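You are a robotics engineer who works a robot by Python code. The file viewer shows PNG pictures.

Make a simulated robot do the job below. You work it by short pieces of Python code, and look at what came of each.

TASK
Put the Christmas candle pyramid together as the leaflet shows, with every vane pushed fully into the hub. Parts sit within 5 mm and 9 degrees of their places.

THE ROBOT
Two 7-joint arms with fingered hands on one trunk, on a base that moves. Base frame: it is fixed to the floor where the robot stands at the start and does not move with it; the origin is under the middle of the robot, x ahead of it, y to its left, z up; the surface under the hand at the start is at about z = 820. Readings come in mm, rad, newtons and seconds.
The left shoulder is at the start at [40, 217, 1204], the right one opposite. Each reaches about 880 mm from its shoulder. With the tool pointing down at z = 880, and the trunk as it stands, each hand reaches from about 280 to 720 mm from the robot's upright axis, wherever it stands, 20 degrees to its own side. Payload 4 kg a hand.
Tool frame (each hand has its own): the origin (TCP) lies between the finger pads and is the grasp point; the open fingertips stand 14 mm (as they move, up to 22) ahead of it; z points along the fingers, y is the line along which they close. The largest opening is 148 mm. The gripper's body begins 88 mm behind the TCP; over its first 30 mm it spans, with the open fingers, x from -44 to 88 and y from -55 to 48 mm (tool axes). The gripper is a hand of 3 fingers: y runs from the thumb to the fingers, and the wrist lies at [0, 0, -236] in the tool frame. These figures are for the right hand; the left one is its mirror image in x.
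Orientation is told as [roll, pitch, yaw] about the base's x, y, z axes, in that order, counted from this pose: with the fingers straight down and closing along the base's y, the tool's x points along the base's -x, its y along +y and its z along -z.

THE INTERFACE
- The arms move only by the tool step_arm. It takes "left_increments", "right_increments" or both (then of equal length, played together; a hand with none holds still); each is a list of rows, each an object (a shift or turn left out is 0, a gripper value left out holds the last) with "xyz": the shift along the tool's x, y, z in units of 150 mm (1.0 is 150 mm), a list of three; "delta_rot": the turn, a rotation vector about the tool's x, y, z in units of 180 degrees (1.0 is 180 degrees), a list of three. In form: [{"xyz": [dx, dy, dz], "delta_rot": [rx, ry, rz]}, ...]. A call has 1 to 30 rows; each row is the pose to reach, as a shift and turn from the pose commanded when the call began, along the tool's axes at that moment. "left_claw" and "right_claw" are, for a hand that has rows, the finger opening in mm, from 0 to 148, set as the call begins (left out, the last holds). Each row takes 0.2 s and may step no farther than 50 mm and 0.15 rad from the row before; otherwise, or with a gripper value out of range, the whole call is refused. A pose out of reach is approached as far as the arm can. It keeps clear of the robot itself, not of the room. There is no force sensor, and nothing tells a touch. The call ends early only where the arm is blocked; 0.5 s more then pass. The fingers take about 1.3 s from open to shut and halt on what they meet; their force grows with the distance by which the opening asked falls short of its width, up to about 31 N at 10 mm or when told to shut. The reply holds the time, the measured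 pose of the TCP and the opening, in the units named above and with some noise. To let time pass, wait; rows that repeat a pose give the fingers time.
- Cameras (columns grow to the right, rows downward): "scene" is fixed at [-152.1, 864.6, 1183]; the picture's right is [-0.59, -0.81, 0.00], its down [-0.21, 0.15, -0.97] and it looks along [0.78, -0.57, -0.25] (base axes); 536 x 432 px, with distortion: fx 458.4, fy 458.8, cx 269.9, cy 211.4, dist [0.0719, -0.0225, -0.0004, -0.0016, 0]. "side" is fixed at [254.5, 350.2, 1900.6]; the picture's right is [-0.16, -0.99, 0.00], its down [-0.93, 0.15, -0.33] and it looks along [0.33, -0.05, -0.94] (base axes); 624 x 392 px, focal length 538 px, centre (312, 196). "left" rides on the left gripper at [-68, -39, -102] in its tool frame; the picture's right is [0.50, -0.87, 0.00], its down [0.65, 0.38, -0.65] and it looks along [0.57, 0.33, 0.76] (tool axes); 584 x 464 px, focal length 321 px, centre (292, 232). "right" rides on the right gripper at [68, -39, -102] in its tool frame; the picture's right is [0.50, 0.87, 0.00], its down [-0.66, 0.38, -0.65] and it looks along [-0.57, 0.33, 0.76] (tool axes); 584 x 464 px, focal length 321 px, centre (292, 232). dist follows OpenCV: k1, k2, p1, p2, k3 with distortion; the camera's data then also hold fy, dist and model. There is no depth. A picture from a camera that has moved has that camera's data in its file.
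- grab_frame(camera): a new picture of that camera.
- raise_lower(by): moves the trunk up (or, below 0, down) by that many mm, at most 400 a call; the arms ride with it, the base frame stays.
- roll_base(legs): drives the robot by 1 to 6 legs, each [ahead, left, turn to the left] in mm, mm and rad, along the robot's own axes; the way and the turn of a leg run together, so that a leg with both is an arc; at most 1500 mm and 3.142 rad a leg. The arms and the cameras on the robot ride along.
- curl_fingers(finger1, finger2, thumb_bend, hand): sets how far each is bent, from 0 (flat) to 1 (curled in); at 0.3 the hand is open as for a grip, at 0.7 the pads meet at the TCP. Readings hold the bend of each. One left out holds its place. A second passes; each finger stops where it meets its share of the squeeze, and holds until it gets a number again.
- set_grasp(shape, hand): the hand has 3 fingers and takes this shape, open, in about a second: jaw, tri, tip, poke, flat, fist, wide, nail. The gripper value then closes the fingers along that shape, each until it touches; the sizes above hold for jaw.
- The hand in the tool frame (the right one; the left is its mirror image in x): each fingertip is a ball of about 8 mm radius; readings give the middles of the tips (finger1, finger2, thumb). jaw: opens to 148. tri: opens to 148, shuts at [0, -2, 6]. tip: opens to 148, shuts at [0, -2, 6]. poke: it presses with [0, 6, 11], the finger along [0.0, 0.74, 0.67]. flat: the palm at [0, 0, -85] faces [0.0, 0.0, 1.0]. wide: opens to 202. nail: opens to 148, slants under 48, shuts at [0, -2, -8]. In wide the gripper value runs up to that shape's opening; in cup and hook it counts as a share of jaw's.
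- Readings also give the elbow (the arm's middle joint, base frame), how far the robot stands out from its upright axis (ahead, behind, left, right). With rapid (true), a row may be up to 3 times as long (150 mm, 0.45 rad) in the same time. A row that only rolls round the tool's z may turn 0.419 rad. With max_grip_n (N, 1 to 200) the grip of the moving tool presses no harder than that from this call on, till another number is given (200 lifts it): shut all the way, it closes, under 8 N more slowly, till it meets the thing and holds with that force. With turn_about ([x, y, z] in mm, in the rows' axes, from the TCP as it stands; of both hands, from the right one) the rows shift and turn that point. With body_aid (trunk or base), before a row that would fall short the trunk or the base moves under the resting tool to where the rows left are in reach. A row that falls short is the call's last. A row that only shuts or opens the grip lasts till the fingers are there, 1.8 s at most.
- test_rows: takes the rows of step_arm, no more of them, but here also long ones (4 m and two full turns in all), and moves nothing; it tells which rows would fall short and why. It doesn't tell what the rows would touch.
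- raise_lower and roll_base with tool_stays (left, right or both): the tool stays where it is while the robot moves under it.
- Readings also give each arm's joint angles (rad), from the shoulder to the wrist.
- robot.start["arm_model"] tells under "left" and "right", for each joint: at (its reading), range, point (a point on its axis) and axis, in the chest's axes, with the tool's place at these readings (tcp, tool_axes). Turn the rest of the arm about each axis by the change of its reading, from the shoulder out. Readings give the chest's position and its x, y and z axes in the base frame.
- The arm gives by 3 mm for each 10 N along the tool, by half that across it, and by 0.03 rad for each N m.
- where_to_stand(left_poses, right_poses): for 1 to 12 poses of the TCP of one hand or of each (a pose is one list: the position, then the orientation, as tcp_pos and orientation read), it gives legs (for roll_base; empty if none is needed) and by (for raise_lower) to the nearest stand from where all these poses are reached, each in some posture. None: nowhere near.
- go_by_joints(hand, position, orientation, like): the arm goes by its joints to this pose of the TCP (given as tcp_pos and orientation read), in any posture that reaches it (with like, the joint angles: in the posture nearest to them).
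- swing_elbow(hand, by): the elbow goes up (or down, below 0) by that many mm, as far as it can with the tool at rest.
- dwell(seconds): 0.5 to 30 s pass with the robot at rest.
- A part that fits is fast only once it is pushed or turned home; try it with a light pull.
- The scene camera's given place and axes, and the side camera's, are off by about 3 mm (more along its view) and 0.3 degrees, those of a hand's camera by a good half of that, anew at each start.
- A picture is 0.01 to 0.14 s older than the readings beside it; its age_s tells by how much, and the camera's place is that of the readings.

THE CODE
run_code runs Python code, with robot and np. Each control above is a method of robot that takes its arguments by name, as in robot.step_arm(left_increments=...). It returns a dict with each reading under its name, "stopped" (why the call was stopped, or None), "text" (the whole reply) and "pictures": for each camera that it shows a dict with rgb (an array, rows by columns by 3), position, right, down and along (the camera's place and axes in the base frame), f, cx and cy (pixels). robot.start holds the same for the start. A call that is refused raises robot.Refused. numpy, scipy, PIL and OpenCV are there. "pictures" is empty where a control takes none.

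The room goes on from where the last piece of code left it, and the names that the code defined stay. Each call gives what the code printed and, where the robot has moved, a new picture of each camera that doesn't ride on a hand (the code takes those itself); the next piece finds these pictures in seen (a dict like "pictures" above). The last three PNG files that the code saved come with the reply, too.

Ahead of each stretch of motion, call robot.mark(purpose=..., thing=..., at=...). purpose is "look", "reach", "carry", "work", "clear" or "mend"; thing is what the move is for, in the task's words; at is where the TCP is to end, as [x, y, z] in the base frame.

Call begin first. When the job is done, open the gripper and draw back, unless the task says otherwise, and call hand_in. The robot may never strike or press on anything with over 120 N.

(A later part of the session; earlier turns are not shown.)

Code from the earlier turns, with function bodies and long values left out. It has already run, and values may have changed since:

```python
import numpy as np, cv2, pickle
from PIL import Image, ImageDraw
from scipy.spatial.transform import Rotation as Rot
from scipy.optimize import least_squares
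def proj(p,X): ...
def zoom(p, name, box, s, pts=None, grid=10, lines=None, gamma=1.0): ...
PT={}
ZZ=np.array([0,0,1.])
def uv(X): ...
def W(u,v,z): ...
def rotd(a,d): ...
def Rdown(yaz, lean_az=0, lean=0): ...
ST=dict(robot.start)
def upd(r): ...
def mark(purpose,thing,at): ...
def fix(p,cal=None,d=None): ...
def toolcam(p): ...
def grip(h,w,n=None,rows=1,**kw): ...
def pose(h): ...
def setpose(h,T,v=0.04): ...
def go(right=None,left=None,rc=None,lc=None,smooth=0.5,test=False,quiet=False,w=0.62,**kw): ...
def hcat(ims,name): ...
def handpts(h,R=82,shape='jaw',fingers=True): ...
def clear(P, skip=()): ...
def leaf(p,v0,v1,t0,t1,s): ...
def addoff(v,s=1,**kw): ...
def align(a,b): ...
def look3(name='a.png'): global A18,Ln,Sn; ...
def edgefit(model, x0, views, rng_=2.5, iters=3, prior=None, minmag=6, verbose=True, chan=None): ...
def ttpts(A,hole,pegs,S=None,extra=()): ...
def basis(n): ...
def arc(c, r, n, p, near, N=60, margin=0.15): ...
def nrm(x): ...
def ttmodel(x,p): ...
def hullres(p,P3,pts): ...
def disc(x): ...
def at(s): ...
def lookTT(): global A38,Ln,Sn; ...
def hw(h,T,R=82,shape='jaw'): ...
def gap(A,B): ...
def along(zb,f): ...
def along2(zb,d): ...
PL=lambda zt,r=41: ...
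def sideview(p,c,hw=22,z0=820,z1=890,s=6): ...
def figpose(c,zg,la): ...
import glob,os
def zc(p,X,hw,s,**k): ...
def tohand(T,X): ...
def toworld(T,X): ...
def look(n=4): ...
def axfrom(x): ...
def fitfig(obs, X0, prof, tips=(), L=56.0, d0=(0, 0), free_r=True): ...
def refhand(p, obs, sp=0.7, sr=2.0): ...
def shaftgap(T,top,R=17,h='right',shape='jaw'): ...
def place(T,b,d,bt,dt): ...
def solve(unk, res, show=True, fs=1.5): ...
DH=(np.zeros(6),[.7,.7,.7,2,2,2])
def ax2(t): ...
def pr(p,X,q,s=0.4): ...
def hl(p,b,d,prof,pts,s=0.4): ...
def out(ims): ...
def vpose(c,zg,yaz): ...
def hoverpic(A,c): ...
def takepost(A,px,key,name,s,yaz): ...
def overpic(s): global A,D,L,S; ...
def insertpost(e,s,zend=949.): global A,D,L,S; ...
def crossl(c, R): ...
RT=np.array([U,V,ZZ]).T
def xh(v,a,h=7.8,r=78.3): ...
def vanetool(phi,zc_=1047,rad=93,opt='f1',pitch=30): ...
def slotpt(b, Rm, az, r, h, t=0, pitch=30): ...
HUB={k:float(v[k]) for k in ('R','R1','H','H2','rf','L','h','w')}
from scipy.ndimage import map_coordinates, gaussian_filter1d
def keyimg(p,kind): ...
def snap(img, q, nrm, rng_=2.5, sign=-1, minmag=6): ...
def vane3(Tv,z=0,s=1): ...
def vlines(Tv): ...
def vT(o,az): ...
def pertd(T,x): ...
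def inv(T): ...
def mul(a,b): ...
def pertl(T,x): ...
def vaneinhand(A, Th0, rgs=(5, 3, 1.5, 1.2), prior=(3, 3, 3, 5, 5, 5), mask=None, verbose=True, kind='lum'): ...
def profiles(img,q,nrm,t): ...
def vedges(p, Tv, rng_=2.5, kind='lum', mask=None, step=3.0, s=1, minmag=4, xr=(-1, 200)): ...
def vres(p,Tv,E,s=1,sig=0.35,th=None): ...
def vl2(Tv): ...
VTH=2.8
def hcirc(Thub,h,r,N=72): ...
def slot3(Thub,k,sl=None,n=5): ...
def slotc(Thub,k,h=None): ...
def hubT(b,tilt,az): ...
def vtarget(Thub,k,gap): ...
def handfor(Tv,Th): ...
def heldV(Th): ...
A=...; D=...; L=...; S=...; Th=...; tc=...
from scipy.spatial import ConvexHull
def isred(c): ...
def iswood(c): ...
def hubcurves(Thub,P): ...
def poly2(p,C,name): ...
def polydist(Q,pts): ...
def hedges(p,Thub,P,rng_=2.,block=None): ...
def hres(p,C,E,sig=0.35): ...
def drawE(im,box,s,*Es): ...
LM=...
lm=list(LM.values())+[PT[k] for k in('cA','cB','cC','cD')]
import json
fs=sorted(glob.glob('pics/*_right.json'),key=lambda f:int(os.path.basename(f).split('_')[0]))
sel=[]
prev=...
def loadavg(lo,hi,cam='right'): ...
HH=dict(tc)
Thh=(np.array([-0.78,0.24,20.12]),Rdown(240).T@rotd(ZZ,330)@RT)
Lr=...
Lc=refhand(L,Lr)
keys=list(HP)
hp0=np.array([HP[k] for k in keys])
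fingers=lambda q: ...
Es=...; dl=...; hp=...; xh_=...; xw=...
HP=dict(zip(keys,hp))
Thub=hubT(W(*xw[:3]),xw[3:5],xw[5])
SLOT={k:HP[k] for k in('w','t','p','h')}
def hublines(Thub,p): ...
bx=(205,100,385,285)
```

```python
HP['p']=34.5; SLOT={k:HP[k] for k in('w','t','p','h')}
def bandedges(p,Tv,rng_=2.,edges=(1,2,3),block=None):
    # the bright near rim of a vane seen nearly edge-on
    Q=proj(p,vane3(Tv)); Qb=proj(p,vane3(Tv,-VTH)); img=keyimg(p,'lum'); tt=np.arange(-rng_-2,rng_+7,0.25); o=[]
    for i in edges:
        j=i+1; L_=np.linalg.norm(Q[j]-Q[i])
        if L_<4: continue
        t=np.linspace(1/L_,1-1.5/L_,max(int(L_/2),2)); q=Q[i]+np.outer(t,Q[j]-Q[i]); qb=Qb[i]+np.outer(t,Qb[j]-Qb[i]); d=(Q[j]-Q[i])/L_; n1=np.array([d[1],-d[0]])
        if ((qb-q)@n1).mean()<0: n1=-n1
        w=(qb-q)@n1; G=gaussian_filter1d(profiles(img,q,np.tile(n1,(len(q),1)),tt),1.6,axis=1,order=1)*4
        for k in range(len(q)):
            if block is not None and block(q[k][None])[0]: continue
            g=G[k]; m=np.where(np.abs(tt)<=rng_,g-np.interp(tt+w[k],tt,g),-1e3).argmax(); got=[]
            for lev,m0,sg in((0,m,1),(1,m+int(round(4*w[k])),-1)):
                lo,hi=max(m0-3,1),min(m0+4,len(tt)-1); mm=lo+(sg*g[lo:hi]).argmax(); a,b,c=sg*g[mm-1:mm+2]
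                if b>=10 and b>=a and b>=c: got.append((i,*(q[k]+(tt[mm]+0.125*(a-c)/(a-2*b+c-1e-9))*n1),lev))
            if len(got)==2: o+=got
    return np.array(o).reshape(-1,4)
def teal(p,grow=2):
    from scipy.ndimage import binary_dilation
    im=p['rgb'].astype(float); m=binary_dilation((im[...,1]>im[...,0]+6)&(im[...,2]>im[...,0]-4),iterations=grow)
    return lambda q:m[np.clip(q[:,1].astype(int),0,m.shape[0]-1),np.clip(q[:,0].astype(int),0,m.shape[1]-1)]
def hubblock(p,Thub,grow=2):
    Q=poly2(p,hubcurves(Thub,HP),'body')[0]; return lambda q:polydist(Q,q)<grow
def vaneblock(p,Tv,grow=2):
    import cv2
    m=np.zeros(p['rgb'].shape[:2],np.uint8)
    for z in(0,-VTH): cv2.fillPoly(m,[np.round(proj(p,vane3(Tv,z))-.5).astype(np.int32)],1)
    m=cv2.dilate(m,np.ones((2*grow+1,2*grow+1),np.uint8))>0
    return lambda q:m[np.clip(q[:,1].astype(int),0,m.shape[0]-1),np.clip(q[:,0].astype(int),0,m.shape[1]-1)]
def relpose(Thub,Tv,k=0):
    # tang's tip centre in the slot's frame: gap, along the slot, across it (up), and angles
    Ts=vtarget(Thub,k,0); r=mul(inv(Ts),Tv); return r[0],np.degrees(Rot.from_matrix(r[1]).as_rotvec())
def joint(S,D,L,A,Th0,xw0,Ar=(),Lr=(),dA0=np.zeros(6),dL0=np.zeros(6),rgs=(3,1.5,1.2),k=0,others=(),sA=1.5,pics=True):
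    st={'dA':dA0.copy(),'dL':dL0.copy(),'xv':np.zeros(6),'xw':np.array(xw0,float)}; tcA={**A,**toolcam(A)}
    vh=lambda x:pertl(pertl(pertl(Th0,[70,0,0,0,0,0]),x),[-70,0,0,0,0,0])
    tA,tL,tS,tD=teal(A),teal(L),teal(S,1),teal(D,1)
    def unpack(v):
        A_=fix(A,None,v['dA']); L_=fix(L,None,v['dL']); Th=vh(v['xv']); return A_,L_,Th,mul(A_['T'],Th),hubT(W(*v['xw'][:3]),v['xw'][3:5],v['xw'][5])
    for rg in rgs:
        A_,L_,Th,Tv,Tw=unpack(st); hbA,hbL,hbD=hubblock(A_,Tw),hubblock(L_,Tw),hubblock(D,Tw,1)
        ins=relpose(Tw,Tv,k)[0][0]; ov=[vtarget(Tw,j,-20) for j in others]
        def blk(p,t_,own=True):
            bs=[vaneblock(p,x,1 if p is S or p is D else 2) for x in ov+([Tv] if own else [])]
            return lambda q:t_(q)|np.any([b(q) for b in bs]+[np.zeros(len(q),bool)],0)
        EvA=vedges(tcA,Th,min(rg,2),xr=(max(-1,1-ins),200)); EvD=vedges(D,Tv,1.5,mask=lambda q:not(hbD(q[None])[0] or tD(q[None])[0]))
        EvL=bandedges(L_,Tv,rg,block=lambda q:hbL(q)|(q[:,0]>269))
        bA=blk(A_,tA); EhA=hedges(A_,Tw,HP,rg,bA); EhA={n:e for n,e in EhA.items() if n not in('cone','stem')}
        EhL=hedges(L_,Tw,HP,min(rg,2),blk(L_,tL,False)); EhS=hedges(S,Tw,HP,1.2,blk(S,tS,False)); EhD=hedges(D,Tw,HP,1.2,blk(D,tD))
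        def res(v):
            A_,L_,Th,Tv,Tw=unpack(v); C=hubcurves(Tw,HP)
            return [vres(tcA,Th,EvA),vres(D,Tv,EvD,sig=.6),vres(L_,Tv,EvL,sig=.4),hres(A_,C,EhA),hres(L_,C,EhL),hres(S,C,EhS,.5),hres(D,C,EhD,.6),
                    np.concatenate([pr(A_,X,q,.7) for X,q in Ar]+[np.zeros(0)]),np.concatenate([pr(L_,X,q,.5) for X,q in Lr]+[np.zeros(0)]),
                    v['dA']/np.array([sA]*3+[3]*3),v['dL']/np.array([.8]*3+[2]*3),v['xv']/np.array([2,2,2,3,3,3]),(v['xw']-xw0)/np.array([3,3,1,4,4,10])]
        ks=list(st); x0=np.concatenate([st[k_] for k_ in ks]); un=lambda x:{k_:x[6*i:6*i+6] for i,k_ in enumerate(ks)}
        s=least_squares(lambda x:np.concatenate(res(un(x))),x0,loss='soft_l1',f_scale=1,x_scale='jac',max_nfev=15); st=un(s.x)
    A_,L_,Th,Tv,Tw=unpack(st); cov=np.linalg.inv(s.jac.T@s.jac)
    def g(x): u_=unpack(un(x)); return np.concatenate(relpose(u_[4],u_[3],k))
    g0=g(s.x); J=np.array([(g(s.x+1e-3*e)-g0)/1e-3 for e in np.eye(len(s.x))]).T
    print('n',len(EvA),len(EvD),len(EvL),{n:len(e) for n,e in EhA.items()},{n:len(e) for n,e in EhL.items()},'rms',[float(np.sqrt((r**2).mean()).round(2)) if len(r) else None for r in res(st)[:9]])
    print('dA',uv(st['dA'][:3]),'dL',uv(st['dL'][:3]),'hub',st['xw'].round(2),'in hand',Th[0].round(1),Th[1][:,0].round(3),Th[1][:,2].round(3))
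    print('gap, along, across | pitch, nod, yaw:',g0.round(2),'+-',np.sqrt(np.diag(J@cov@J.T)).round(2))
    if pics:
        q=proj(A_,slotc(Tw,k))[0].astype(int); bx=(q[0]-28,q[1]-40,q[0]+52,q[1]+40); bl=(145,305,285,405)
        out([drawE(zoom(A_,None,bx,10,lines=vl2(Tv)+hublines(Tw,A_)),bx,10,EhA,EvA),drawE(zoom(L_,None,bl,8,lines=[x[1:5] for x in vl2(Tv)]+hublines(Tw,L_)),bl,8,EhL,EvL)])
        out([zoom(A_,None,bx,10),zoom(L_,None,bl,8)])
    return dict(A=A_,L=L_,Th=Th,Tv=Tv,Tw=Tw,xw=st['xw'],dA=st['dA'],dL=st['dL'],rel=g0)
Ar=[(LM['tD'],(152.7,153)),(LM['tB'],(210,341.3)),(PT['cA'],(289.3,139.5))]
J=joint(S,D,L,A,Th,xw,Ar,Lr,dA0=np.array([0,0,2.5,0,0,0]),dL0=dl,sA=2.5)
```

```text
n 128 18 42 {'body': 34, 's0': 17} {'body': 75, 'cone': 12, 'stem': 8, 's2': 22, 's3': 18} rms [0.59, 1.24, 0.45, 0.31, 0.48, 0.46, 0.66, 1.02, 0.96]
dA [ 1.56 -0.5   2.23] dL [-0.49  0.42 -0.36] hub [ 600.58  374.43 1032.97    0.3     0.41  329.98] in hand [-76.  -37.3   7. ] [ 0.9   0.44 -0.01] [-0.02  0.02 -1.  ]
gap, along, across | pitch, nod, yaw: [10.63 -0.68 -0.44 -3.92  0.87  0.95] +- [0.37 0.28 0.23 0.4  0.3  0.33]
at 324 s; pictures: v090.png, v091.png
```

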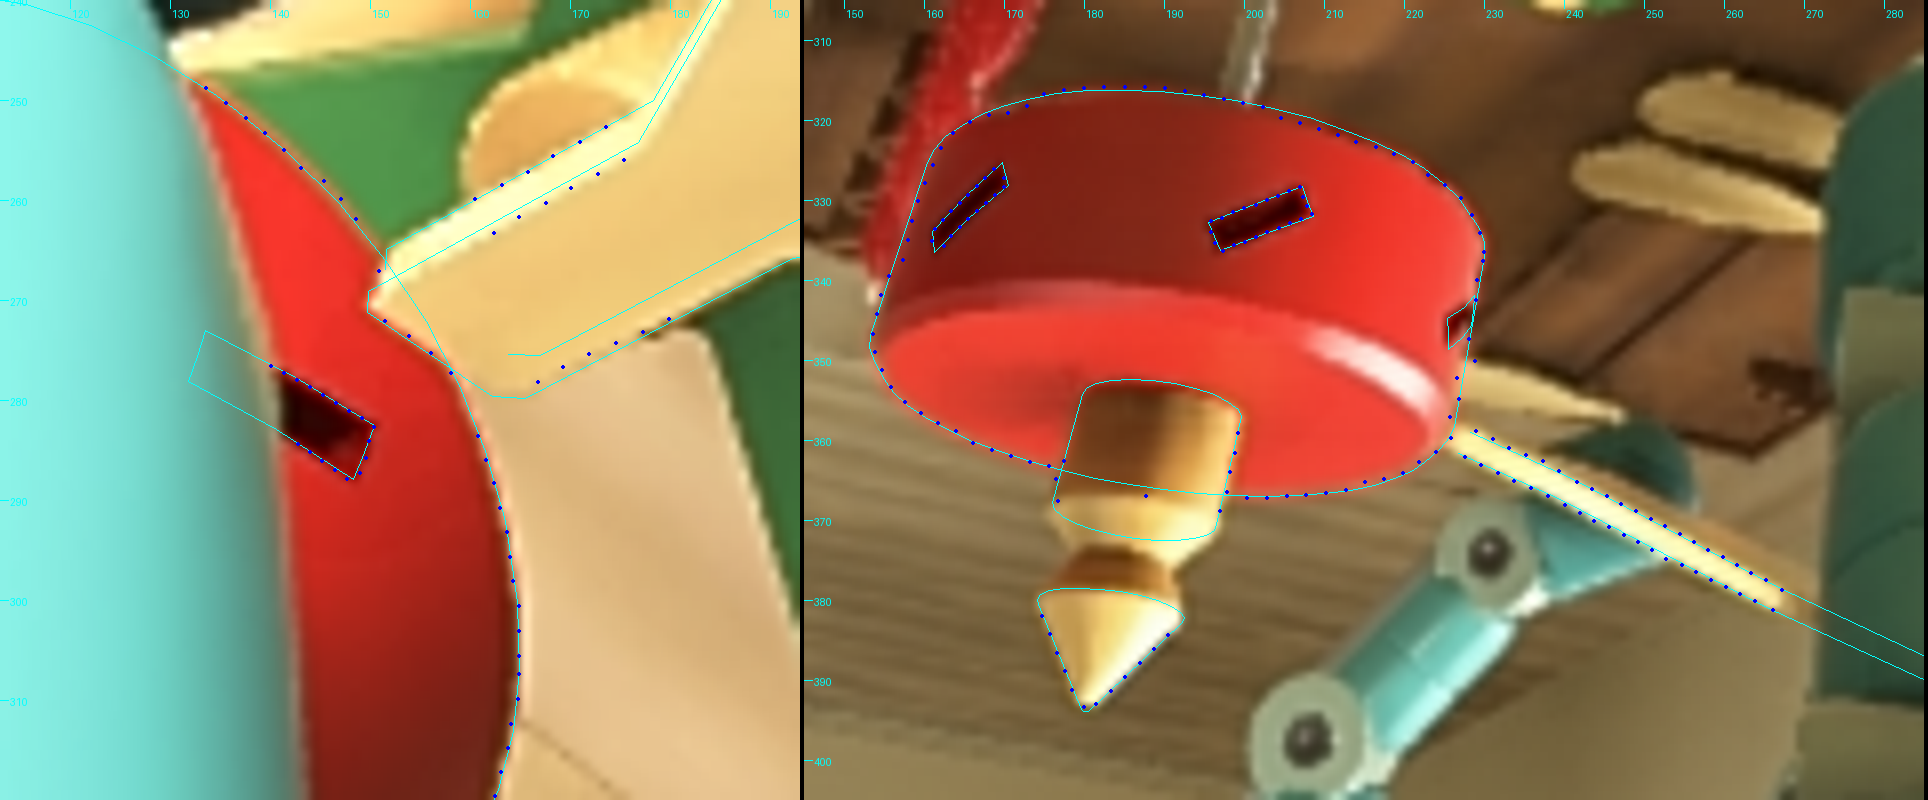

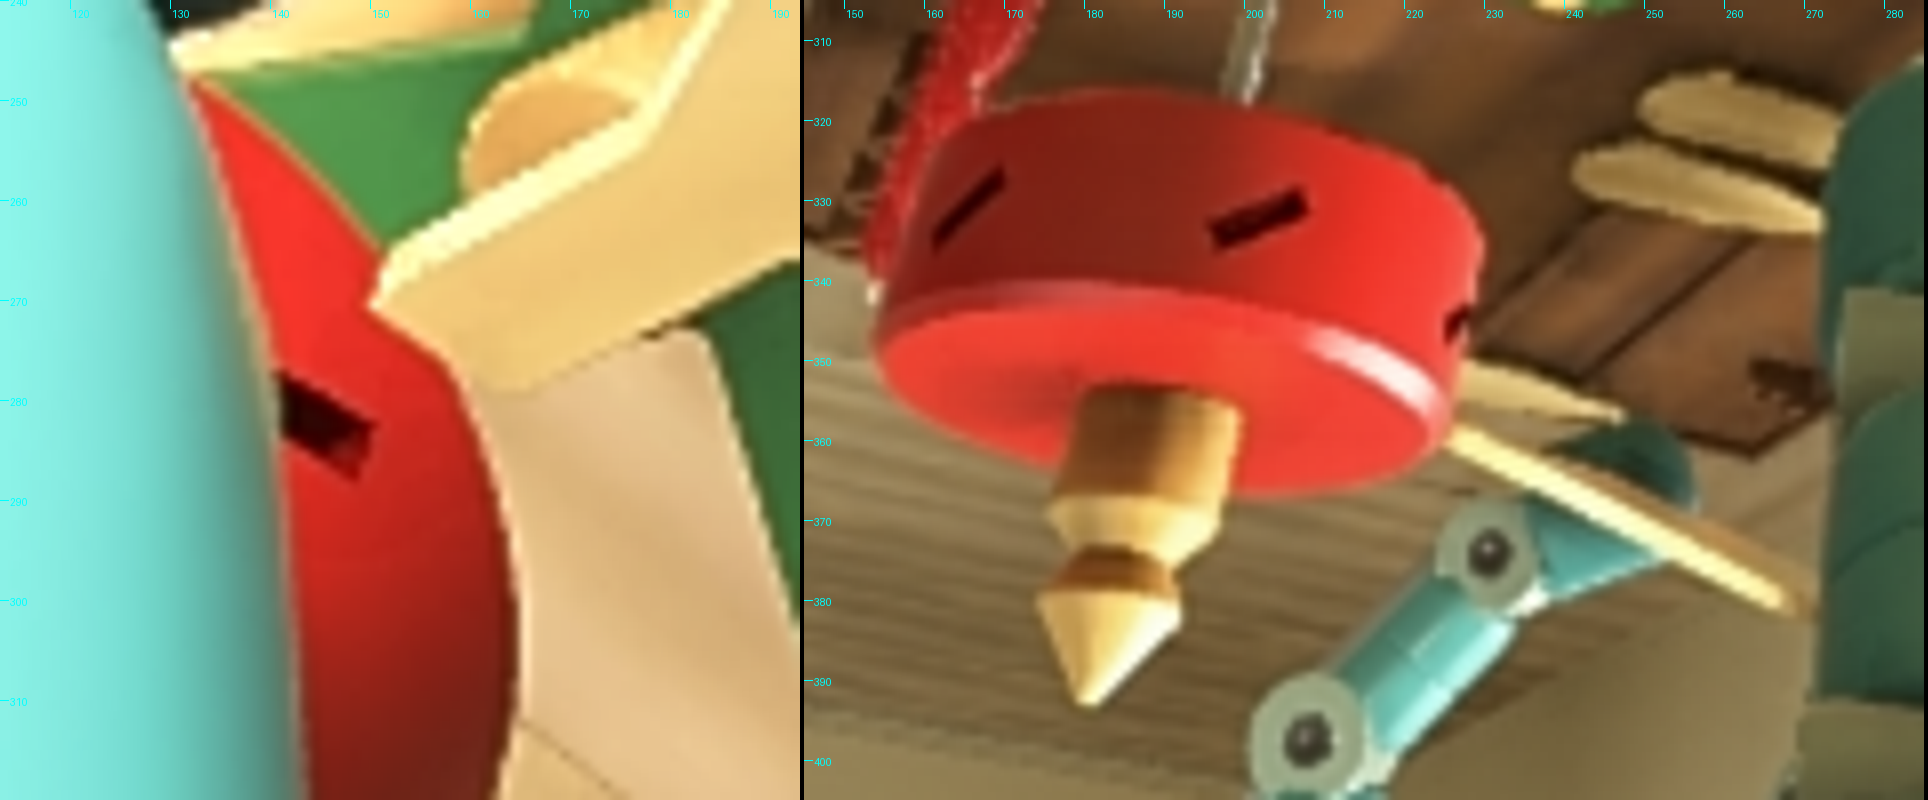

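```python
import inspect
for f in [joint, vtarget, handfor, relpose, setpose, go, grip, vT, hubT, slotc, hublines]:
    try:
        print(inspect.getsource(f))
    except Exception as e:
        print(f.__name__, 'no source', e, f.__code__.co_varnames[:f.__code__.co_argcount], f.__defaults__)
print(J.keys())
```

```text
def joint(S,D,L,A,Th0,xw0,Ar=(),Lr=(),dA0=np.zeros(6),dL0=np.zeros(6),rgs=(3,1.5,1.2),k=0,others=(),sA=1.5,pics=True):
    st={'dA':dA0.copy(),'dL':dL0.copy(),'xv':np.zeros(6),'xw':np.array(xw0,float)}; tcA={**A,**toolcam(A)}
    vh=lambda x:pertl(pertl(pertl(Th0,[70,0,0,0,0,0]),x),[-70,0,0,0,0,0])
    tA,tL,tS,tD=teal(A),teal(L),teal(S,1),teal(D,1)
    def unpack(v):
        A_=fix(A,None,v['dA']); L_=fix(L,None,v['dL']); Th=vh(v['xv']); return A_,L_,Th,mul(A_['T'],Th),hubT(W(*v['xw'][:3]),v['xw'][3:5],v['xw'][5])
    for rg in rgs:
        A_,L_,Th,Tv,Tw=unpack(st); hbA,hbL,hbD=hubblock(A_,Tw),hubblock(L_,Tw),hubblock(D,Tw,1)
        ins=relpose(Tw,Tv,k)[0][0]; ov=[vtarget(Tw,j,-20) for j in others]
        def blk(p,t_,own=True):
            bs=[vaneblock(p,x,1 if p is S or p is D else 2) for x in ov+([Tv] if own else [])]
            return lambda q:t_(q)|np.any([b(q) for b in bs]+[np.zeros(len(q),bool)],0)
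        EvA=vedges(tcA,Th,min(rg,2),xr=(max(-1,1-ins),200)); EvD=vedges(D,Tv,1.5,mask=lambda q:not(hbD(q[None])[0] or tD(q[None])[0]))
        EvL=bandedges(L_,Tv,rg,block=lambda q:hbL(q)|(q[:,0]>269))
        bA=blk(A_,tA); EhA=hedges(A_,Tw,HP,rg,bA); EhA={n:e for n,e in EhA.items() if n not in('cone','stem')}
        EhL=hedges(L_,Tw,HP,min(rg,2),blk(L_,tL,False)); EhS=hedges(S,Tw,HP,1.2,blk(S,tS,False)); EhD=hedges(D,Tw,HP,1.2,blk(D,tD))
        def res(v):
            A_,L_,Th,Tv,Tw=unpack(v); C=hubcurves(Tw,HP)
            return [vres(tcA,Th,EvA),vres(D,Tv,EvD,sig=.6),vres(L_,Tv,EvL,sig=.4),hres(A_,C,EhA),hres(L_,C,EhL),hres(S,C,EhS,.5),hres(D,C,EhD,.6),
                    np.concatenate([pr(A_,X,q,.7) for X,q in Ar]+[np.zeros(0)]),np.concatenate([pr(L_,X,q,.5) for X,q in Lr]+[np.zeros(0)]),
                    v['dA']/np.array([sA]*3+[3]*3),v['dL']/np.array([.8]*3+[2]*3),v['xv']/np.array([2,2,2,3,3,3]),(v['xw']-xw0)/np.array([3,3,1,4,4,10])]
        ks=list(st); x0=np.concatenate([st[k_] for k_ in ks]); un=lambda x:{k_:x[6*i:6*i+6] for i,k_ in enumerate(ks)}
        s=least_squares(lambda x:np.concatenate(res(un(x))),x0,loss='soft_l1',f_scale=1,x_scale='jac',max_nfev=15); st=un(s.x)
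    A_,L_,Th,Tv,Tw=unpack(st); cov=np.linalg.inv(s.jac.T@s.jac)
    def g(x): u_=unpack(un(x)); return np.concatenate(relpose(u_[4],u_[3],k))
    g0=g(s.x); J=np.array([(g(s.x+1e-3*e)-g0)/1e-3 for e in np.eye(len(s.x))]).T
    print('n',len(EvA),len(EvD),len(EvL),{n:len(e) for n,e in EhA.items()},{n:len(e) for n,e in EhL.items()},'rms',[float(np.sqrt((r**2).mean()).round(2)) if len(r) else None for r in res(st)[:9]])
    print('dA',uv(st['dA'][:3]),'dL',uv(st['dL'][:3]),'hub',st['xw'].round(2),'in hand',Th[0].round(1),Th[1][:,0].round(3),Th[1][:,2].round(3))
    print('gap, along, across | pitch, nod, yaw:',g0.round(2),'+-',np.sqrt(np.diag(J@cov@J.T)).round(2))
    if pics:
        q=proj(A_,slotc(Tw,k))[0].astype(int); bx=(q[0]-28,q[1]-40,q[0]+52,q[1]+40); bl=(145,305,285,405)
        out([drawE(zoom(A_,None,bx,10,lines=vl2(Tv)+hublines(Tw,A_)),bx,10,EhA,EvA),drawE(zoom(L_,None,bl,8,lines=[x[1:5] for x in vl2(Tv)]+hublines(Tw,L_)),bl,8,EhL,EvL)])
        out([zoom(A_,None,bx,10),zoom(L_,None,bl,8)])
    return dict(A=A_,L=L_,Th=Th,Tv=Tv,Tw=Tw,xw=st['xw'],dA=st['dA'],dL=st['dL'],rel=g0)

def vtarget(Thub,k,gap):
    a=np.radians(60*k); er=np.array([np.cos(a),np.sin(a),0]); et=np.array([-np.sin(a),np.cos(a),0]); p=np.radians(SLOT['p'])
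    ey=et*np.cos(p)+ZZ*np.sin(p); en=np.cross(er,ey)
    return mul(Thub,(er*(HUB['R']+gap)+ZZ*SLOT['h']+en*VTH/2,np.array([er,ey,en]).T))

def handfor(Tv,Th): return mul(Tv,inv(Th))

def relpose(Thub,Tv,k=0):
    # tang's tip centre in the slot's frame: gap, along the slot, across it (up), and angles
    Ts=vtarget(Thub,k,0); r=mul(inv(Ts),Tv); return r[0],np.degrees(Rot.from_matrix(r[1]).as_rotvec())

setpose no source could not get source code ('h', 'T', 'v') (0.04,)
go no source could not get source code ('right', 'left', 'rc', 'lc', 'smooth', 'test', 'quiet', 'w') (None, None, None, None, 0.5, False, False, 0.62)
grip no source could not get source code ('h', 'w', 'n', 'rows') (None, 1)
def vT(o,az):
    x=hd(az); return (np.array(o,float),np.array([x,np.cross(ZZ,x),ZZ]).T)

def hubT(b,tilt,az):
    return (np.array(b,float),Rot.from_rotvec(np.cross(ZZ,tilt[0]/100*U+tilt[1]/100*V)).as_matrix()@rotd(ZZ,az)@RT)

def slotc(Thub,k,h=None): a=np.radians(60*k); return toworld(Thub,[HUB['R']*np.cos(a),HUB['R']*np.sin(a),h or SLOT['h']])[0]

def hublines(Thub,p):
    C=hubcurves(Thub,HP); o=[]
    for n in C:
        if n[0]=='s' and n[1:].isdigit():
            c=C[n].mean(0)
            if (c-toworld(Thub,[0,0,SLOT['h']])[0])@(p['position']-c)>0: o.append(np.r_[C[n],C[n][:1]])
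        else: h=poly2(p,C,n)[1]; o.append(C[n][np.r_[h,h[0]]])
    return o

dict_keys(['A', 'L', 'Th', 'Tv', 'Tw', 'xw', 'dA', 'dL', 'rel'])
at 324 s; pictures: none, as the robot has not moved
```

```python
S,D,L,A=look(4)
import dis
out([A['rgb'],L['rgb']]); out([S['rgb'],D['rgb']])
print(pose('right')[0].round(1), J['A']['T'][0].round(1), uv(pose('right')[0]), uv(J['A']['T'][0]))
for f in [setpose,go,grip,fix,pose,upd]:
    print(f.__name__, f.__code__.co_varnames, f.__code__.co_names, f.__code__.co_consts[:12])
print(HP,SLOT,HUB)
print(J['Th'])
```

```text
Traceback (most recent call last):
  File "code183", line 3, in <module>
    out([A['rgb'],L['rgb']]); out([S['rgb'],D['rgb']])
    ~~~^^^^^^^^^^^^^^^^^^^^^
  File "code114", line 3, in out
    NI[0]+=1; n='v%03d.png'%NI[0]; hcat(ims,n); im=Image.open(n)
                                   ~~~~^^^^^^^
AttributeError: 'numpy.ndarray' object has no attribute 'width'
at 324 s; pictures: none, as the robot has not moved
```

```python
I=lambda p:Image.fromarray(p['rgb'])
out([I(A),I(L)]); out([I(S),I(D)])
print(pose('right')[0].round(1), J['A']['T'][0].round(1), uv(pose('right')[0]), uv(J['A']['T'][0]))
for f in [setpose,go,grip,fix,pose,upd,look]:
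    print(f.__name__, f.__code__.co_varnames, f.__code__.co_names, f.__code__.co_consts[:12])
print(HP,SLOT,HUB)
print(J['Th'])
```

```text
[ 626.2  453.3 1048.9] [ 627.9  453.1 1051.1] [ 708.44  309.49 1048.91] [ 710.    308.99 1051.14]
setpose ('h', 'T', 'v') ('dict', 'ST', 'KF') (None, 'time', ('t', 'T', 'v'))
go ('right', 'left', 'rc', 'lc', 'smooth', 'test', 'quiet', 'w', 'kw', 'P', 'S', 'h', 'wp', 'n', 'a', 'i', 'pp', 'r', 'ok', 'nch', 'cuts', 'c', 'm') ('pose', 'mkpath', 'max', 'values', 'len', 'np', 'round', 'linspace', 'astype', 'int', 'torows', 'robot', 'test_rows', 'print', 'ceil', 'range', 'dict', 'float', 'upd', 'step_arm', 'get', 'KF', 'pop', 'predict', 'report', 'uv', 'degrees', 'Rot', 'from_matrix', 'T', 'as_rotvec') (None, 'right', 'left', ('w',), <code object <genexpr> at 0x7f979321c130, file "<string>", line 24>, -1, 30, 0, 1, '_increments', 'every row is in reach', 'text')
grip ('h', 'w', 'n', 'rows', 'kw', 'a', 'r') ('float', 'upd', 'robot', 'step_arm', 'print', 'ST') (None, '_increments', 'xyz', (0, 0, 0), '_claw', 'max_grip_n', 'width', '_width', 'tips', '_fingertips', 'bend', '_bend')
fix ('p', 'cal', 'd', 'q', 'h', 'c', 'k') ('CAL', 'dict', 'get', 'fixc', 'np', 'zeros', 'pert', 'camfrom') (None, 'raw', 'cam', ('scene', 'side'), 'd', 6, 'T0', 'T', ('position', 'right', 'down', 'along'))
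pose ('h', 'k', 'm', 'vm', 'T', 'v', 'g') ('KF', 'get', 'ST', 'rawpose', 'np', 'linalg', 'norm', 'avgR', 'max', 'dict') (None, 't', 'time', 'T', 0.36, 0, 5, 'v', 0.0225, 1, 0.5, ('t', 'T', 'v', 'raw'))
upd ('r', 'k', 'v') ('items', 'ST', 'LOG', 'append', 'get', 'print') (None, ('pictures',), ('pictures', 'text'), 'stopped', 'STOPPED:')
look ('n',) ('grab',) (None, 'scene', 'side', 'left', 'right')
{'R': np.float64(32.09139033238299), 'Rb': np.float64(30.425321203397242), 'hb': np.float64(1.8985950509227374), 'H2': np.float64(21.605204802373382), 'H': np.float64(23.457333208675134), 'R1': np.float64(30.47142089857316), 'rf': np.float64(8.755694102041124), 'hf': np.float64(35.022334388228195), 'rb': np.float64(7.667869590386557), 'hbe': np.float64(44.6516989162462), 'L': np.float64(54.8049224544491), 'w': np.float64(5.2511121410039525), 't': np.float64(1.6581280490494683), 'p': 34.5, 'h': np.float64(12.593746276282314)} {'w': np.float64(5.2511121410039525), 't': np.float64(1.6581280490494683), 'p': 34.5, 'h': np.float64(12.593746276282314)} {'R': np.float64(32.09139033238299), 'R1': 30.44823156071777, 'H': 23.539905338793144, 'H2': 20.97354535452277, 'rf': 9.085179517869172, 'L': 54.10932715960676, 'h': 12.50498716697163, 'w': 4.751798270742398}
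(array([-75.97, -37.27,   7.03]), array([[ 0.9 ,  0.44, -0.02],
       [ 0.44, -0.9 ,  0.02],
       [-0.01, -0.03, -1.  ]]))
at 324 s; pictures: v093.png, v094.png
```

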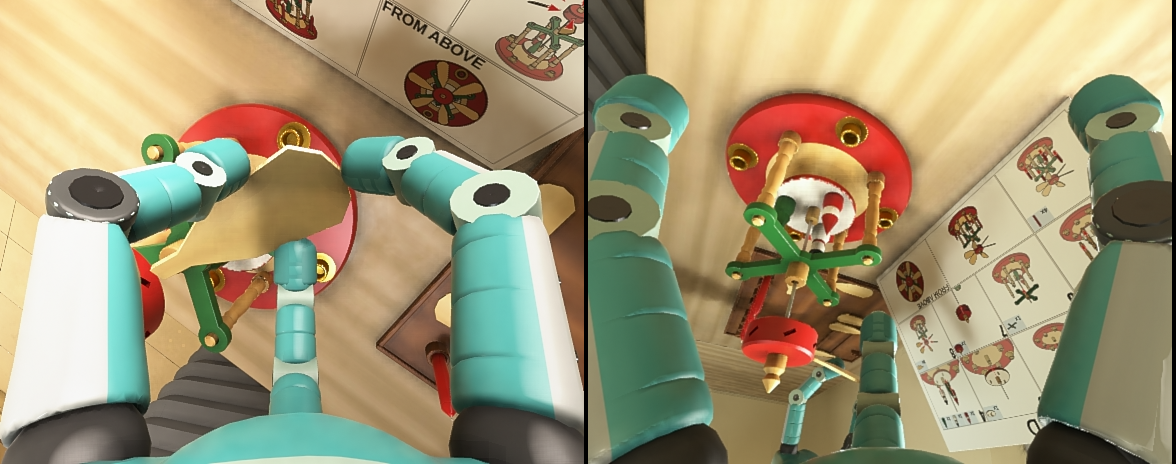

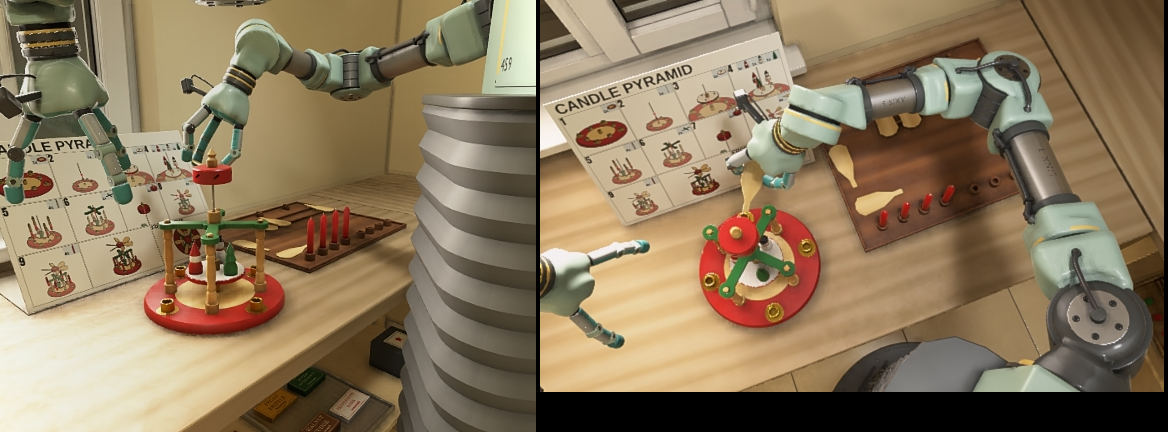

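```python
import linecache
setpose('right',J['A']['T'],0.1)
Th=J['Th']; T1=handfor(vtarget(J['Tw'],0,2.5),Th)
mark('carry','first vane',handfor(vtarget(J['Tw'],0,-20),Th)[0])
go(right=[(*T1,15)],smooth=0.3)
S,D,L,A=look(6)
Ar=[(X,proj(fix(A,None,J['dA']),X)[0]) for X,q in Ar]
out([zoom(A,None,(120,110,340,360),5,lines=[]),zoom(L,None,(145,305,285,405),7)])
print(Ar)
```

```text
right uv [ 701.48  311.81 1051.87] xyz [ 618.95  454.09 1051.87] z [ 0.26  0.47 -0.84] y [ 0.01 -0.87 -0.49] w 42.6 q [ 1.11  0.9  -1.09  1.98 -2.53  1.53 -0.35] el [ 611.  -73. 1200.] t 325.6
  raw miss [-1.09  0.93 -0.36] rot deg [-0.06 -0.02 -0.01] rows 5
[(array([547.95, 559.68, 967.1 ]), array([169.03, 157.63])), (array([461.08, 429.99, 967.1 ]), array([220.04, 346.6 ])), (array([602.79, 514.02, 852.79]), array([302.23, 148.8 ]))]
at 326 s; pictures: scene, side, v095.png
```

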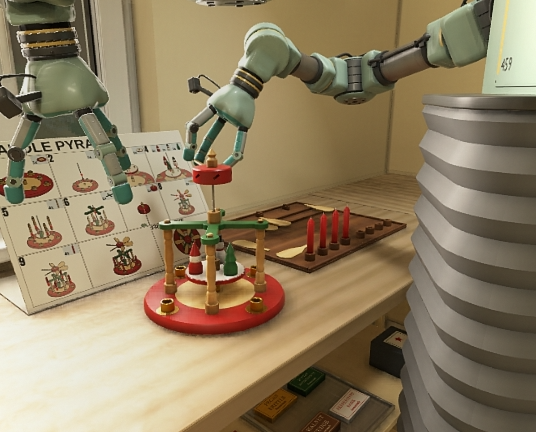

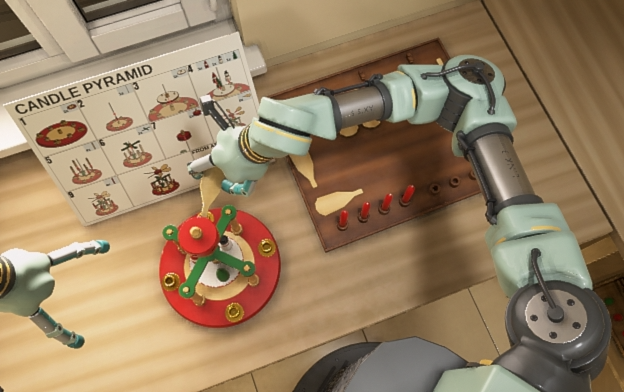

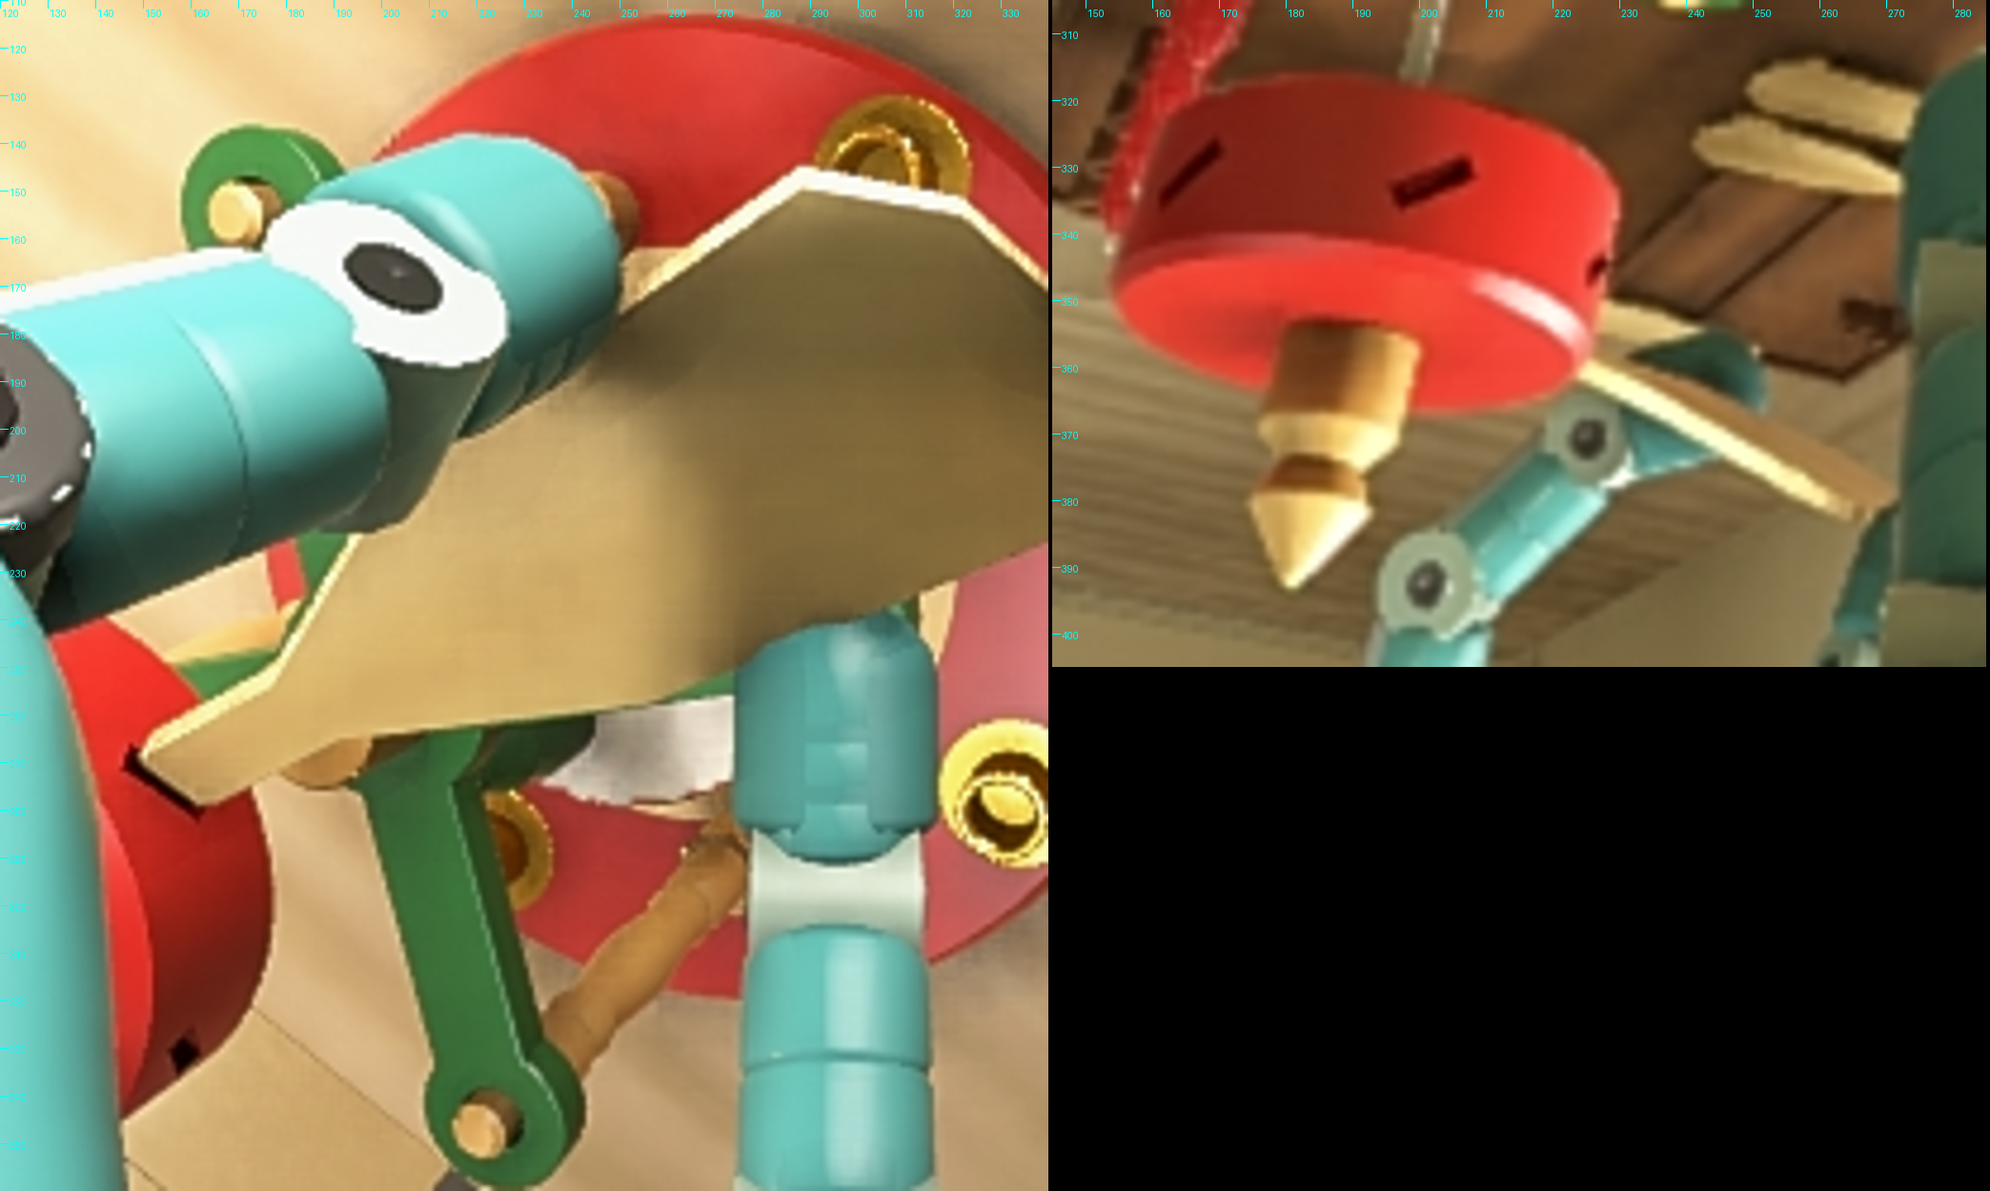

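```python
Ar=[(Ar[0][0],(169,154.7)),(Ar[1][0],(220,346.3))]
J=joint(S,D,L,A,J['Th'],J['xw'],Ar,Lr,dL0=J['dL'],sA=1.0)
print(uv(A['T'][0]),uv(J['A']['T'][0]))
```

```text
n 122 12 40 {'body': 39, 's0': 4} {'body': 70, 'cone': 12, 'stem': 7, 's2': 22, 's3': 19} rms [0.56, 1.1, 0.43, 0.22, 0.46, 0.49, 0.68, 1.18, 0.93]
dA [0.14 0.2  0.41] dL [-0.55  0.32 -0.28] hub [ 600.66  374.33 1032.97    0.43    0.51  330.2 ] in hand [-75.8 -37.6   7.2] [ 0.89  0.45 -0.01] [-0.02  0.02 -1.  ]
gap, along, across | pitch, nod, yaw: [ 1.75  0.49  0.31 -0.17 -0.01 -0.36] +- [0.29 0.2  0.23 0.43 0.32 0.27]
[ 701.48  311.81 1051.87] [ 701.62  312.01 1052.28]
at 326 s; pictures: v096.png, v097.png
```

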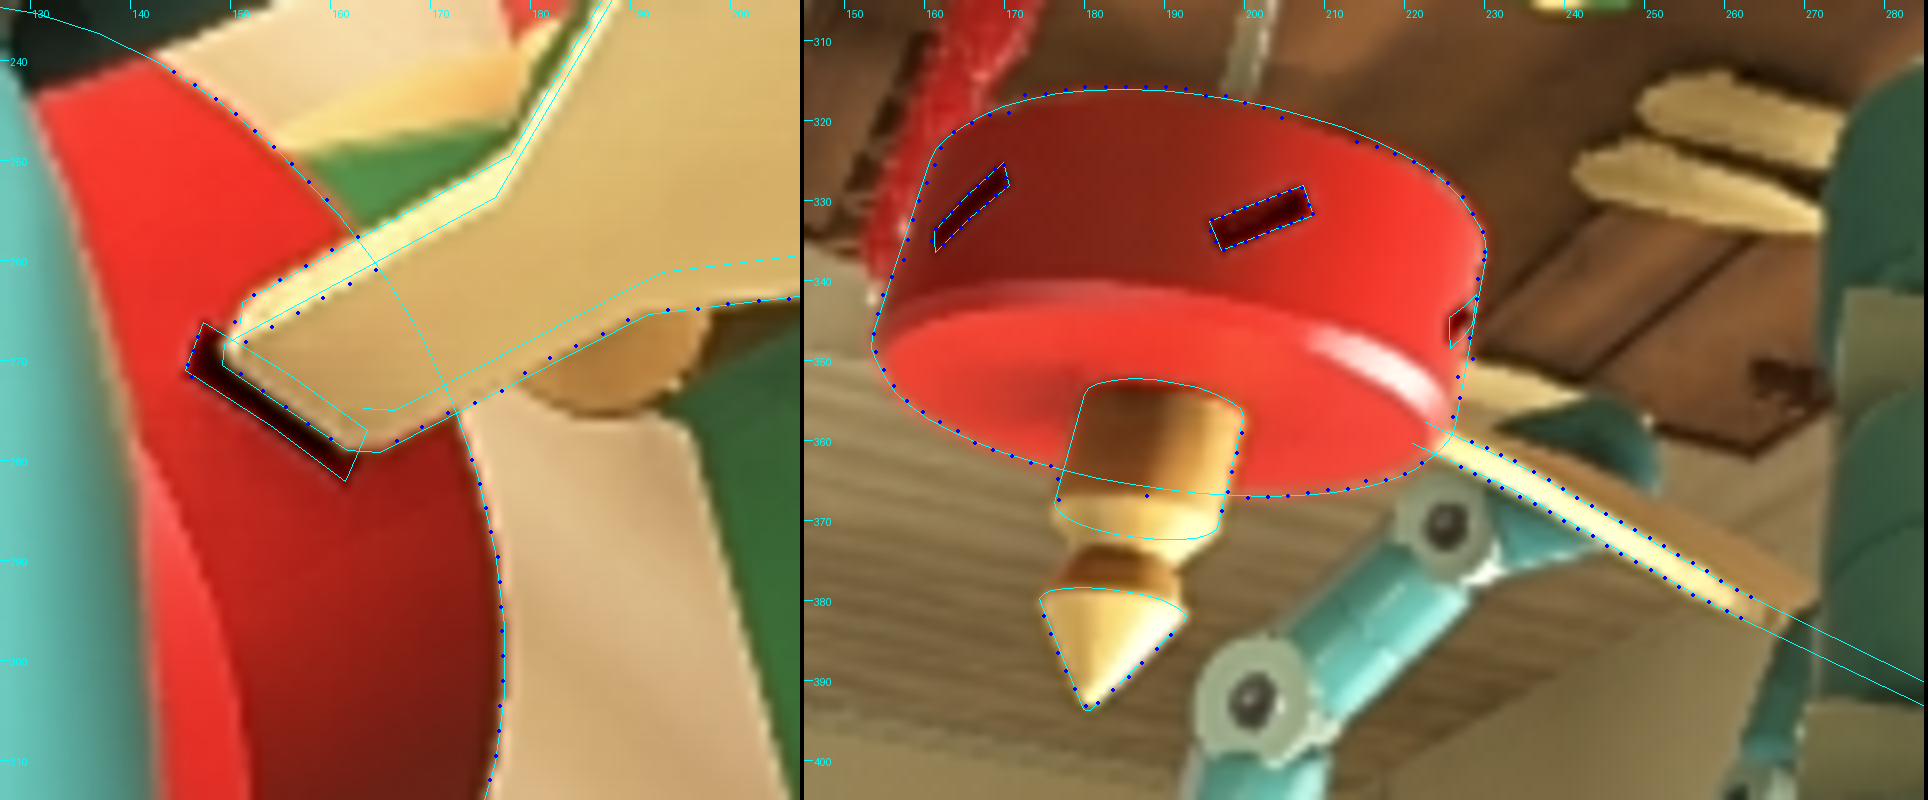

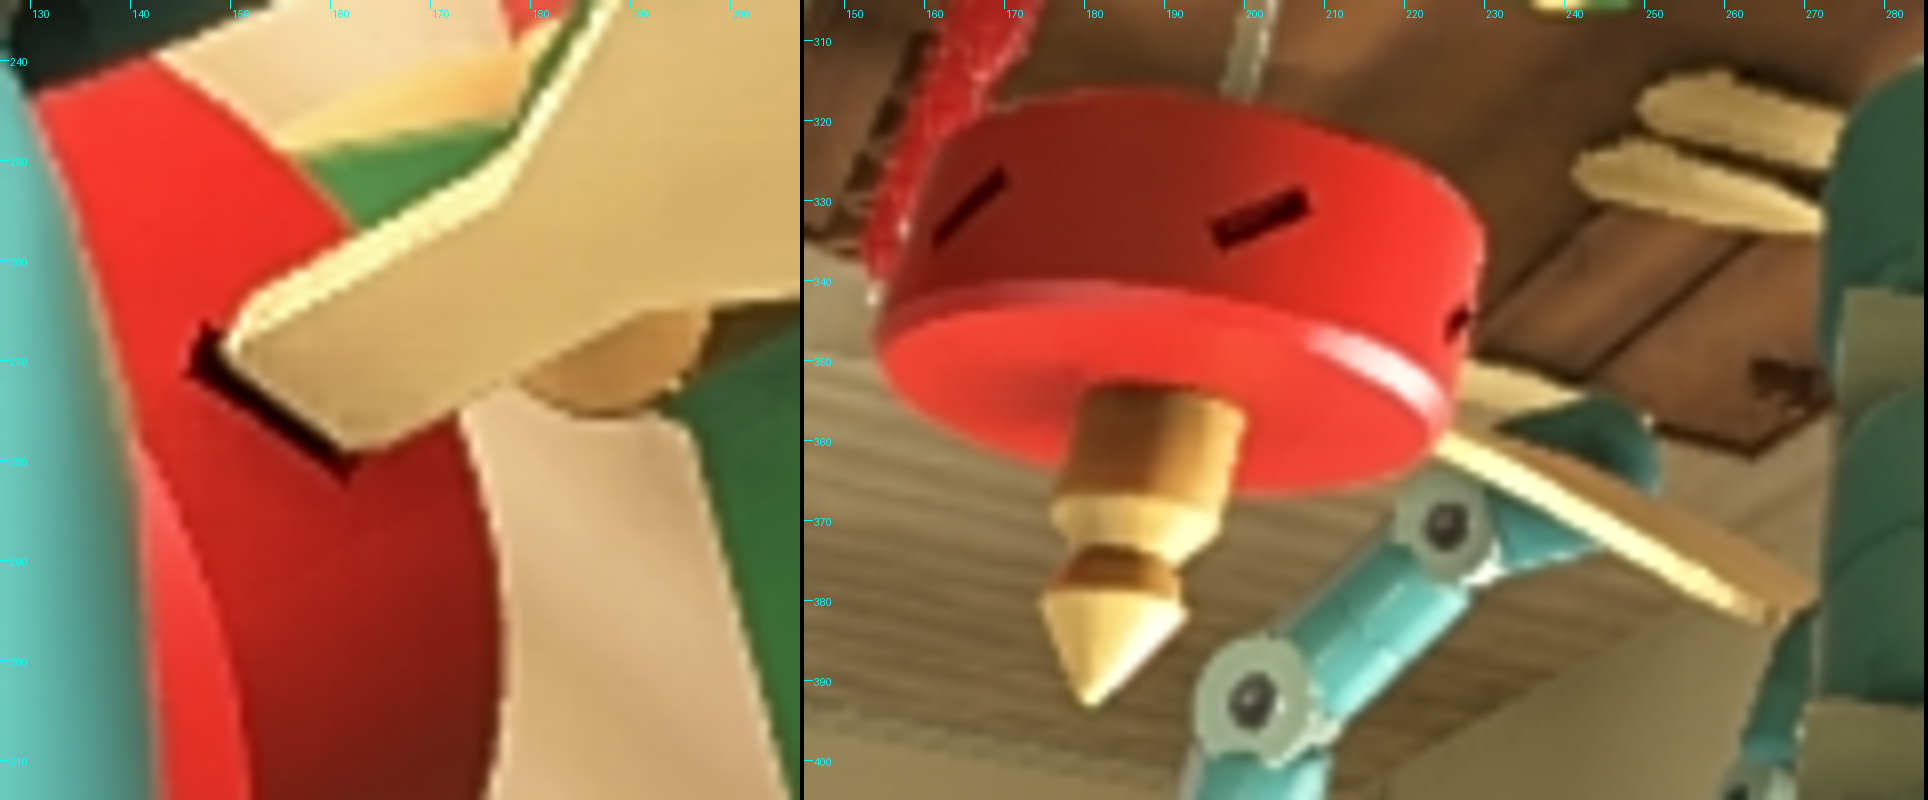

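```python
setpose('right',J['A']['T'],0.05)
Th=J['Th']; T1=handfor(vtarget(J['Tw'],0,0.8),Th); T2=handfor(vtarget(J['Tw'],0,-5),Th)
mark('work','push first vane into the hub',handfor(vtarget(J['Tw'],0,-20),Th)[0])
go(right=[(*T1,6),(*T2,8)],smooth=0.2)
S,D,L,A=look(6)
out([zoom(A,None,(120,110,340,360),5,lines=[]),zoom(L,None,(145,305,285,405),6)])
print([proj(A,X)[0].round(1) for X,q in Ar], ST['right_fingertips'])
```

```text
right uv [ 695.44  315.65 1051.59] xyz [ 612.24  456.55 1051.59] z [ 0.26  0.47 -0.84] y [ 0.02 -0.87 -0.49] w 42.6 q [ 1.11  0.89 -1.1   2.   -2.56  1.54 -0.33] el [ 610.  -71. 1199.] t 327.2
  raw miss [-1.48  0.39 -1.52] rot deg [-0.18 -0.6  -0.53] rows 6
[array([173.8, 152.2]), array([224.5, 346.6])] [[25.1, 15.2, 6.2], [-25.5, 15.2, 5.9], [0.5, -29.1, 5.8]]
at 327 s; pictures: scene, side, v098.png
```

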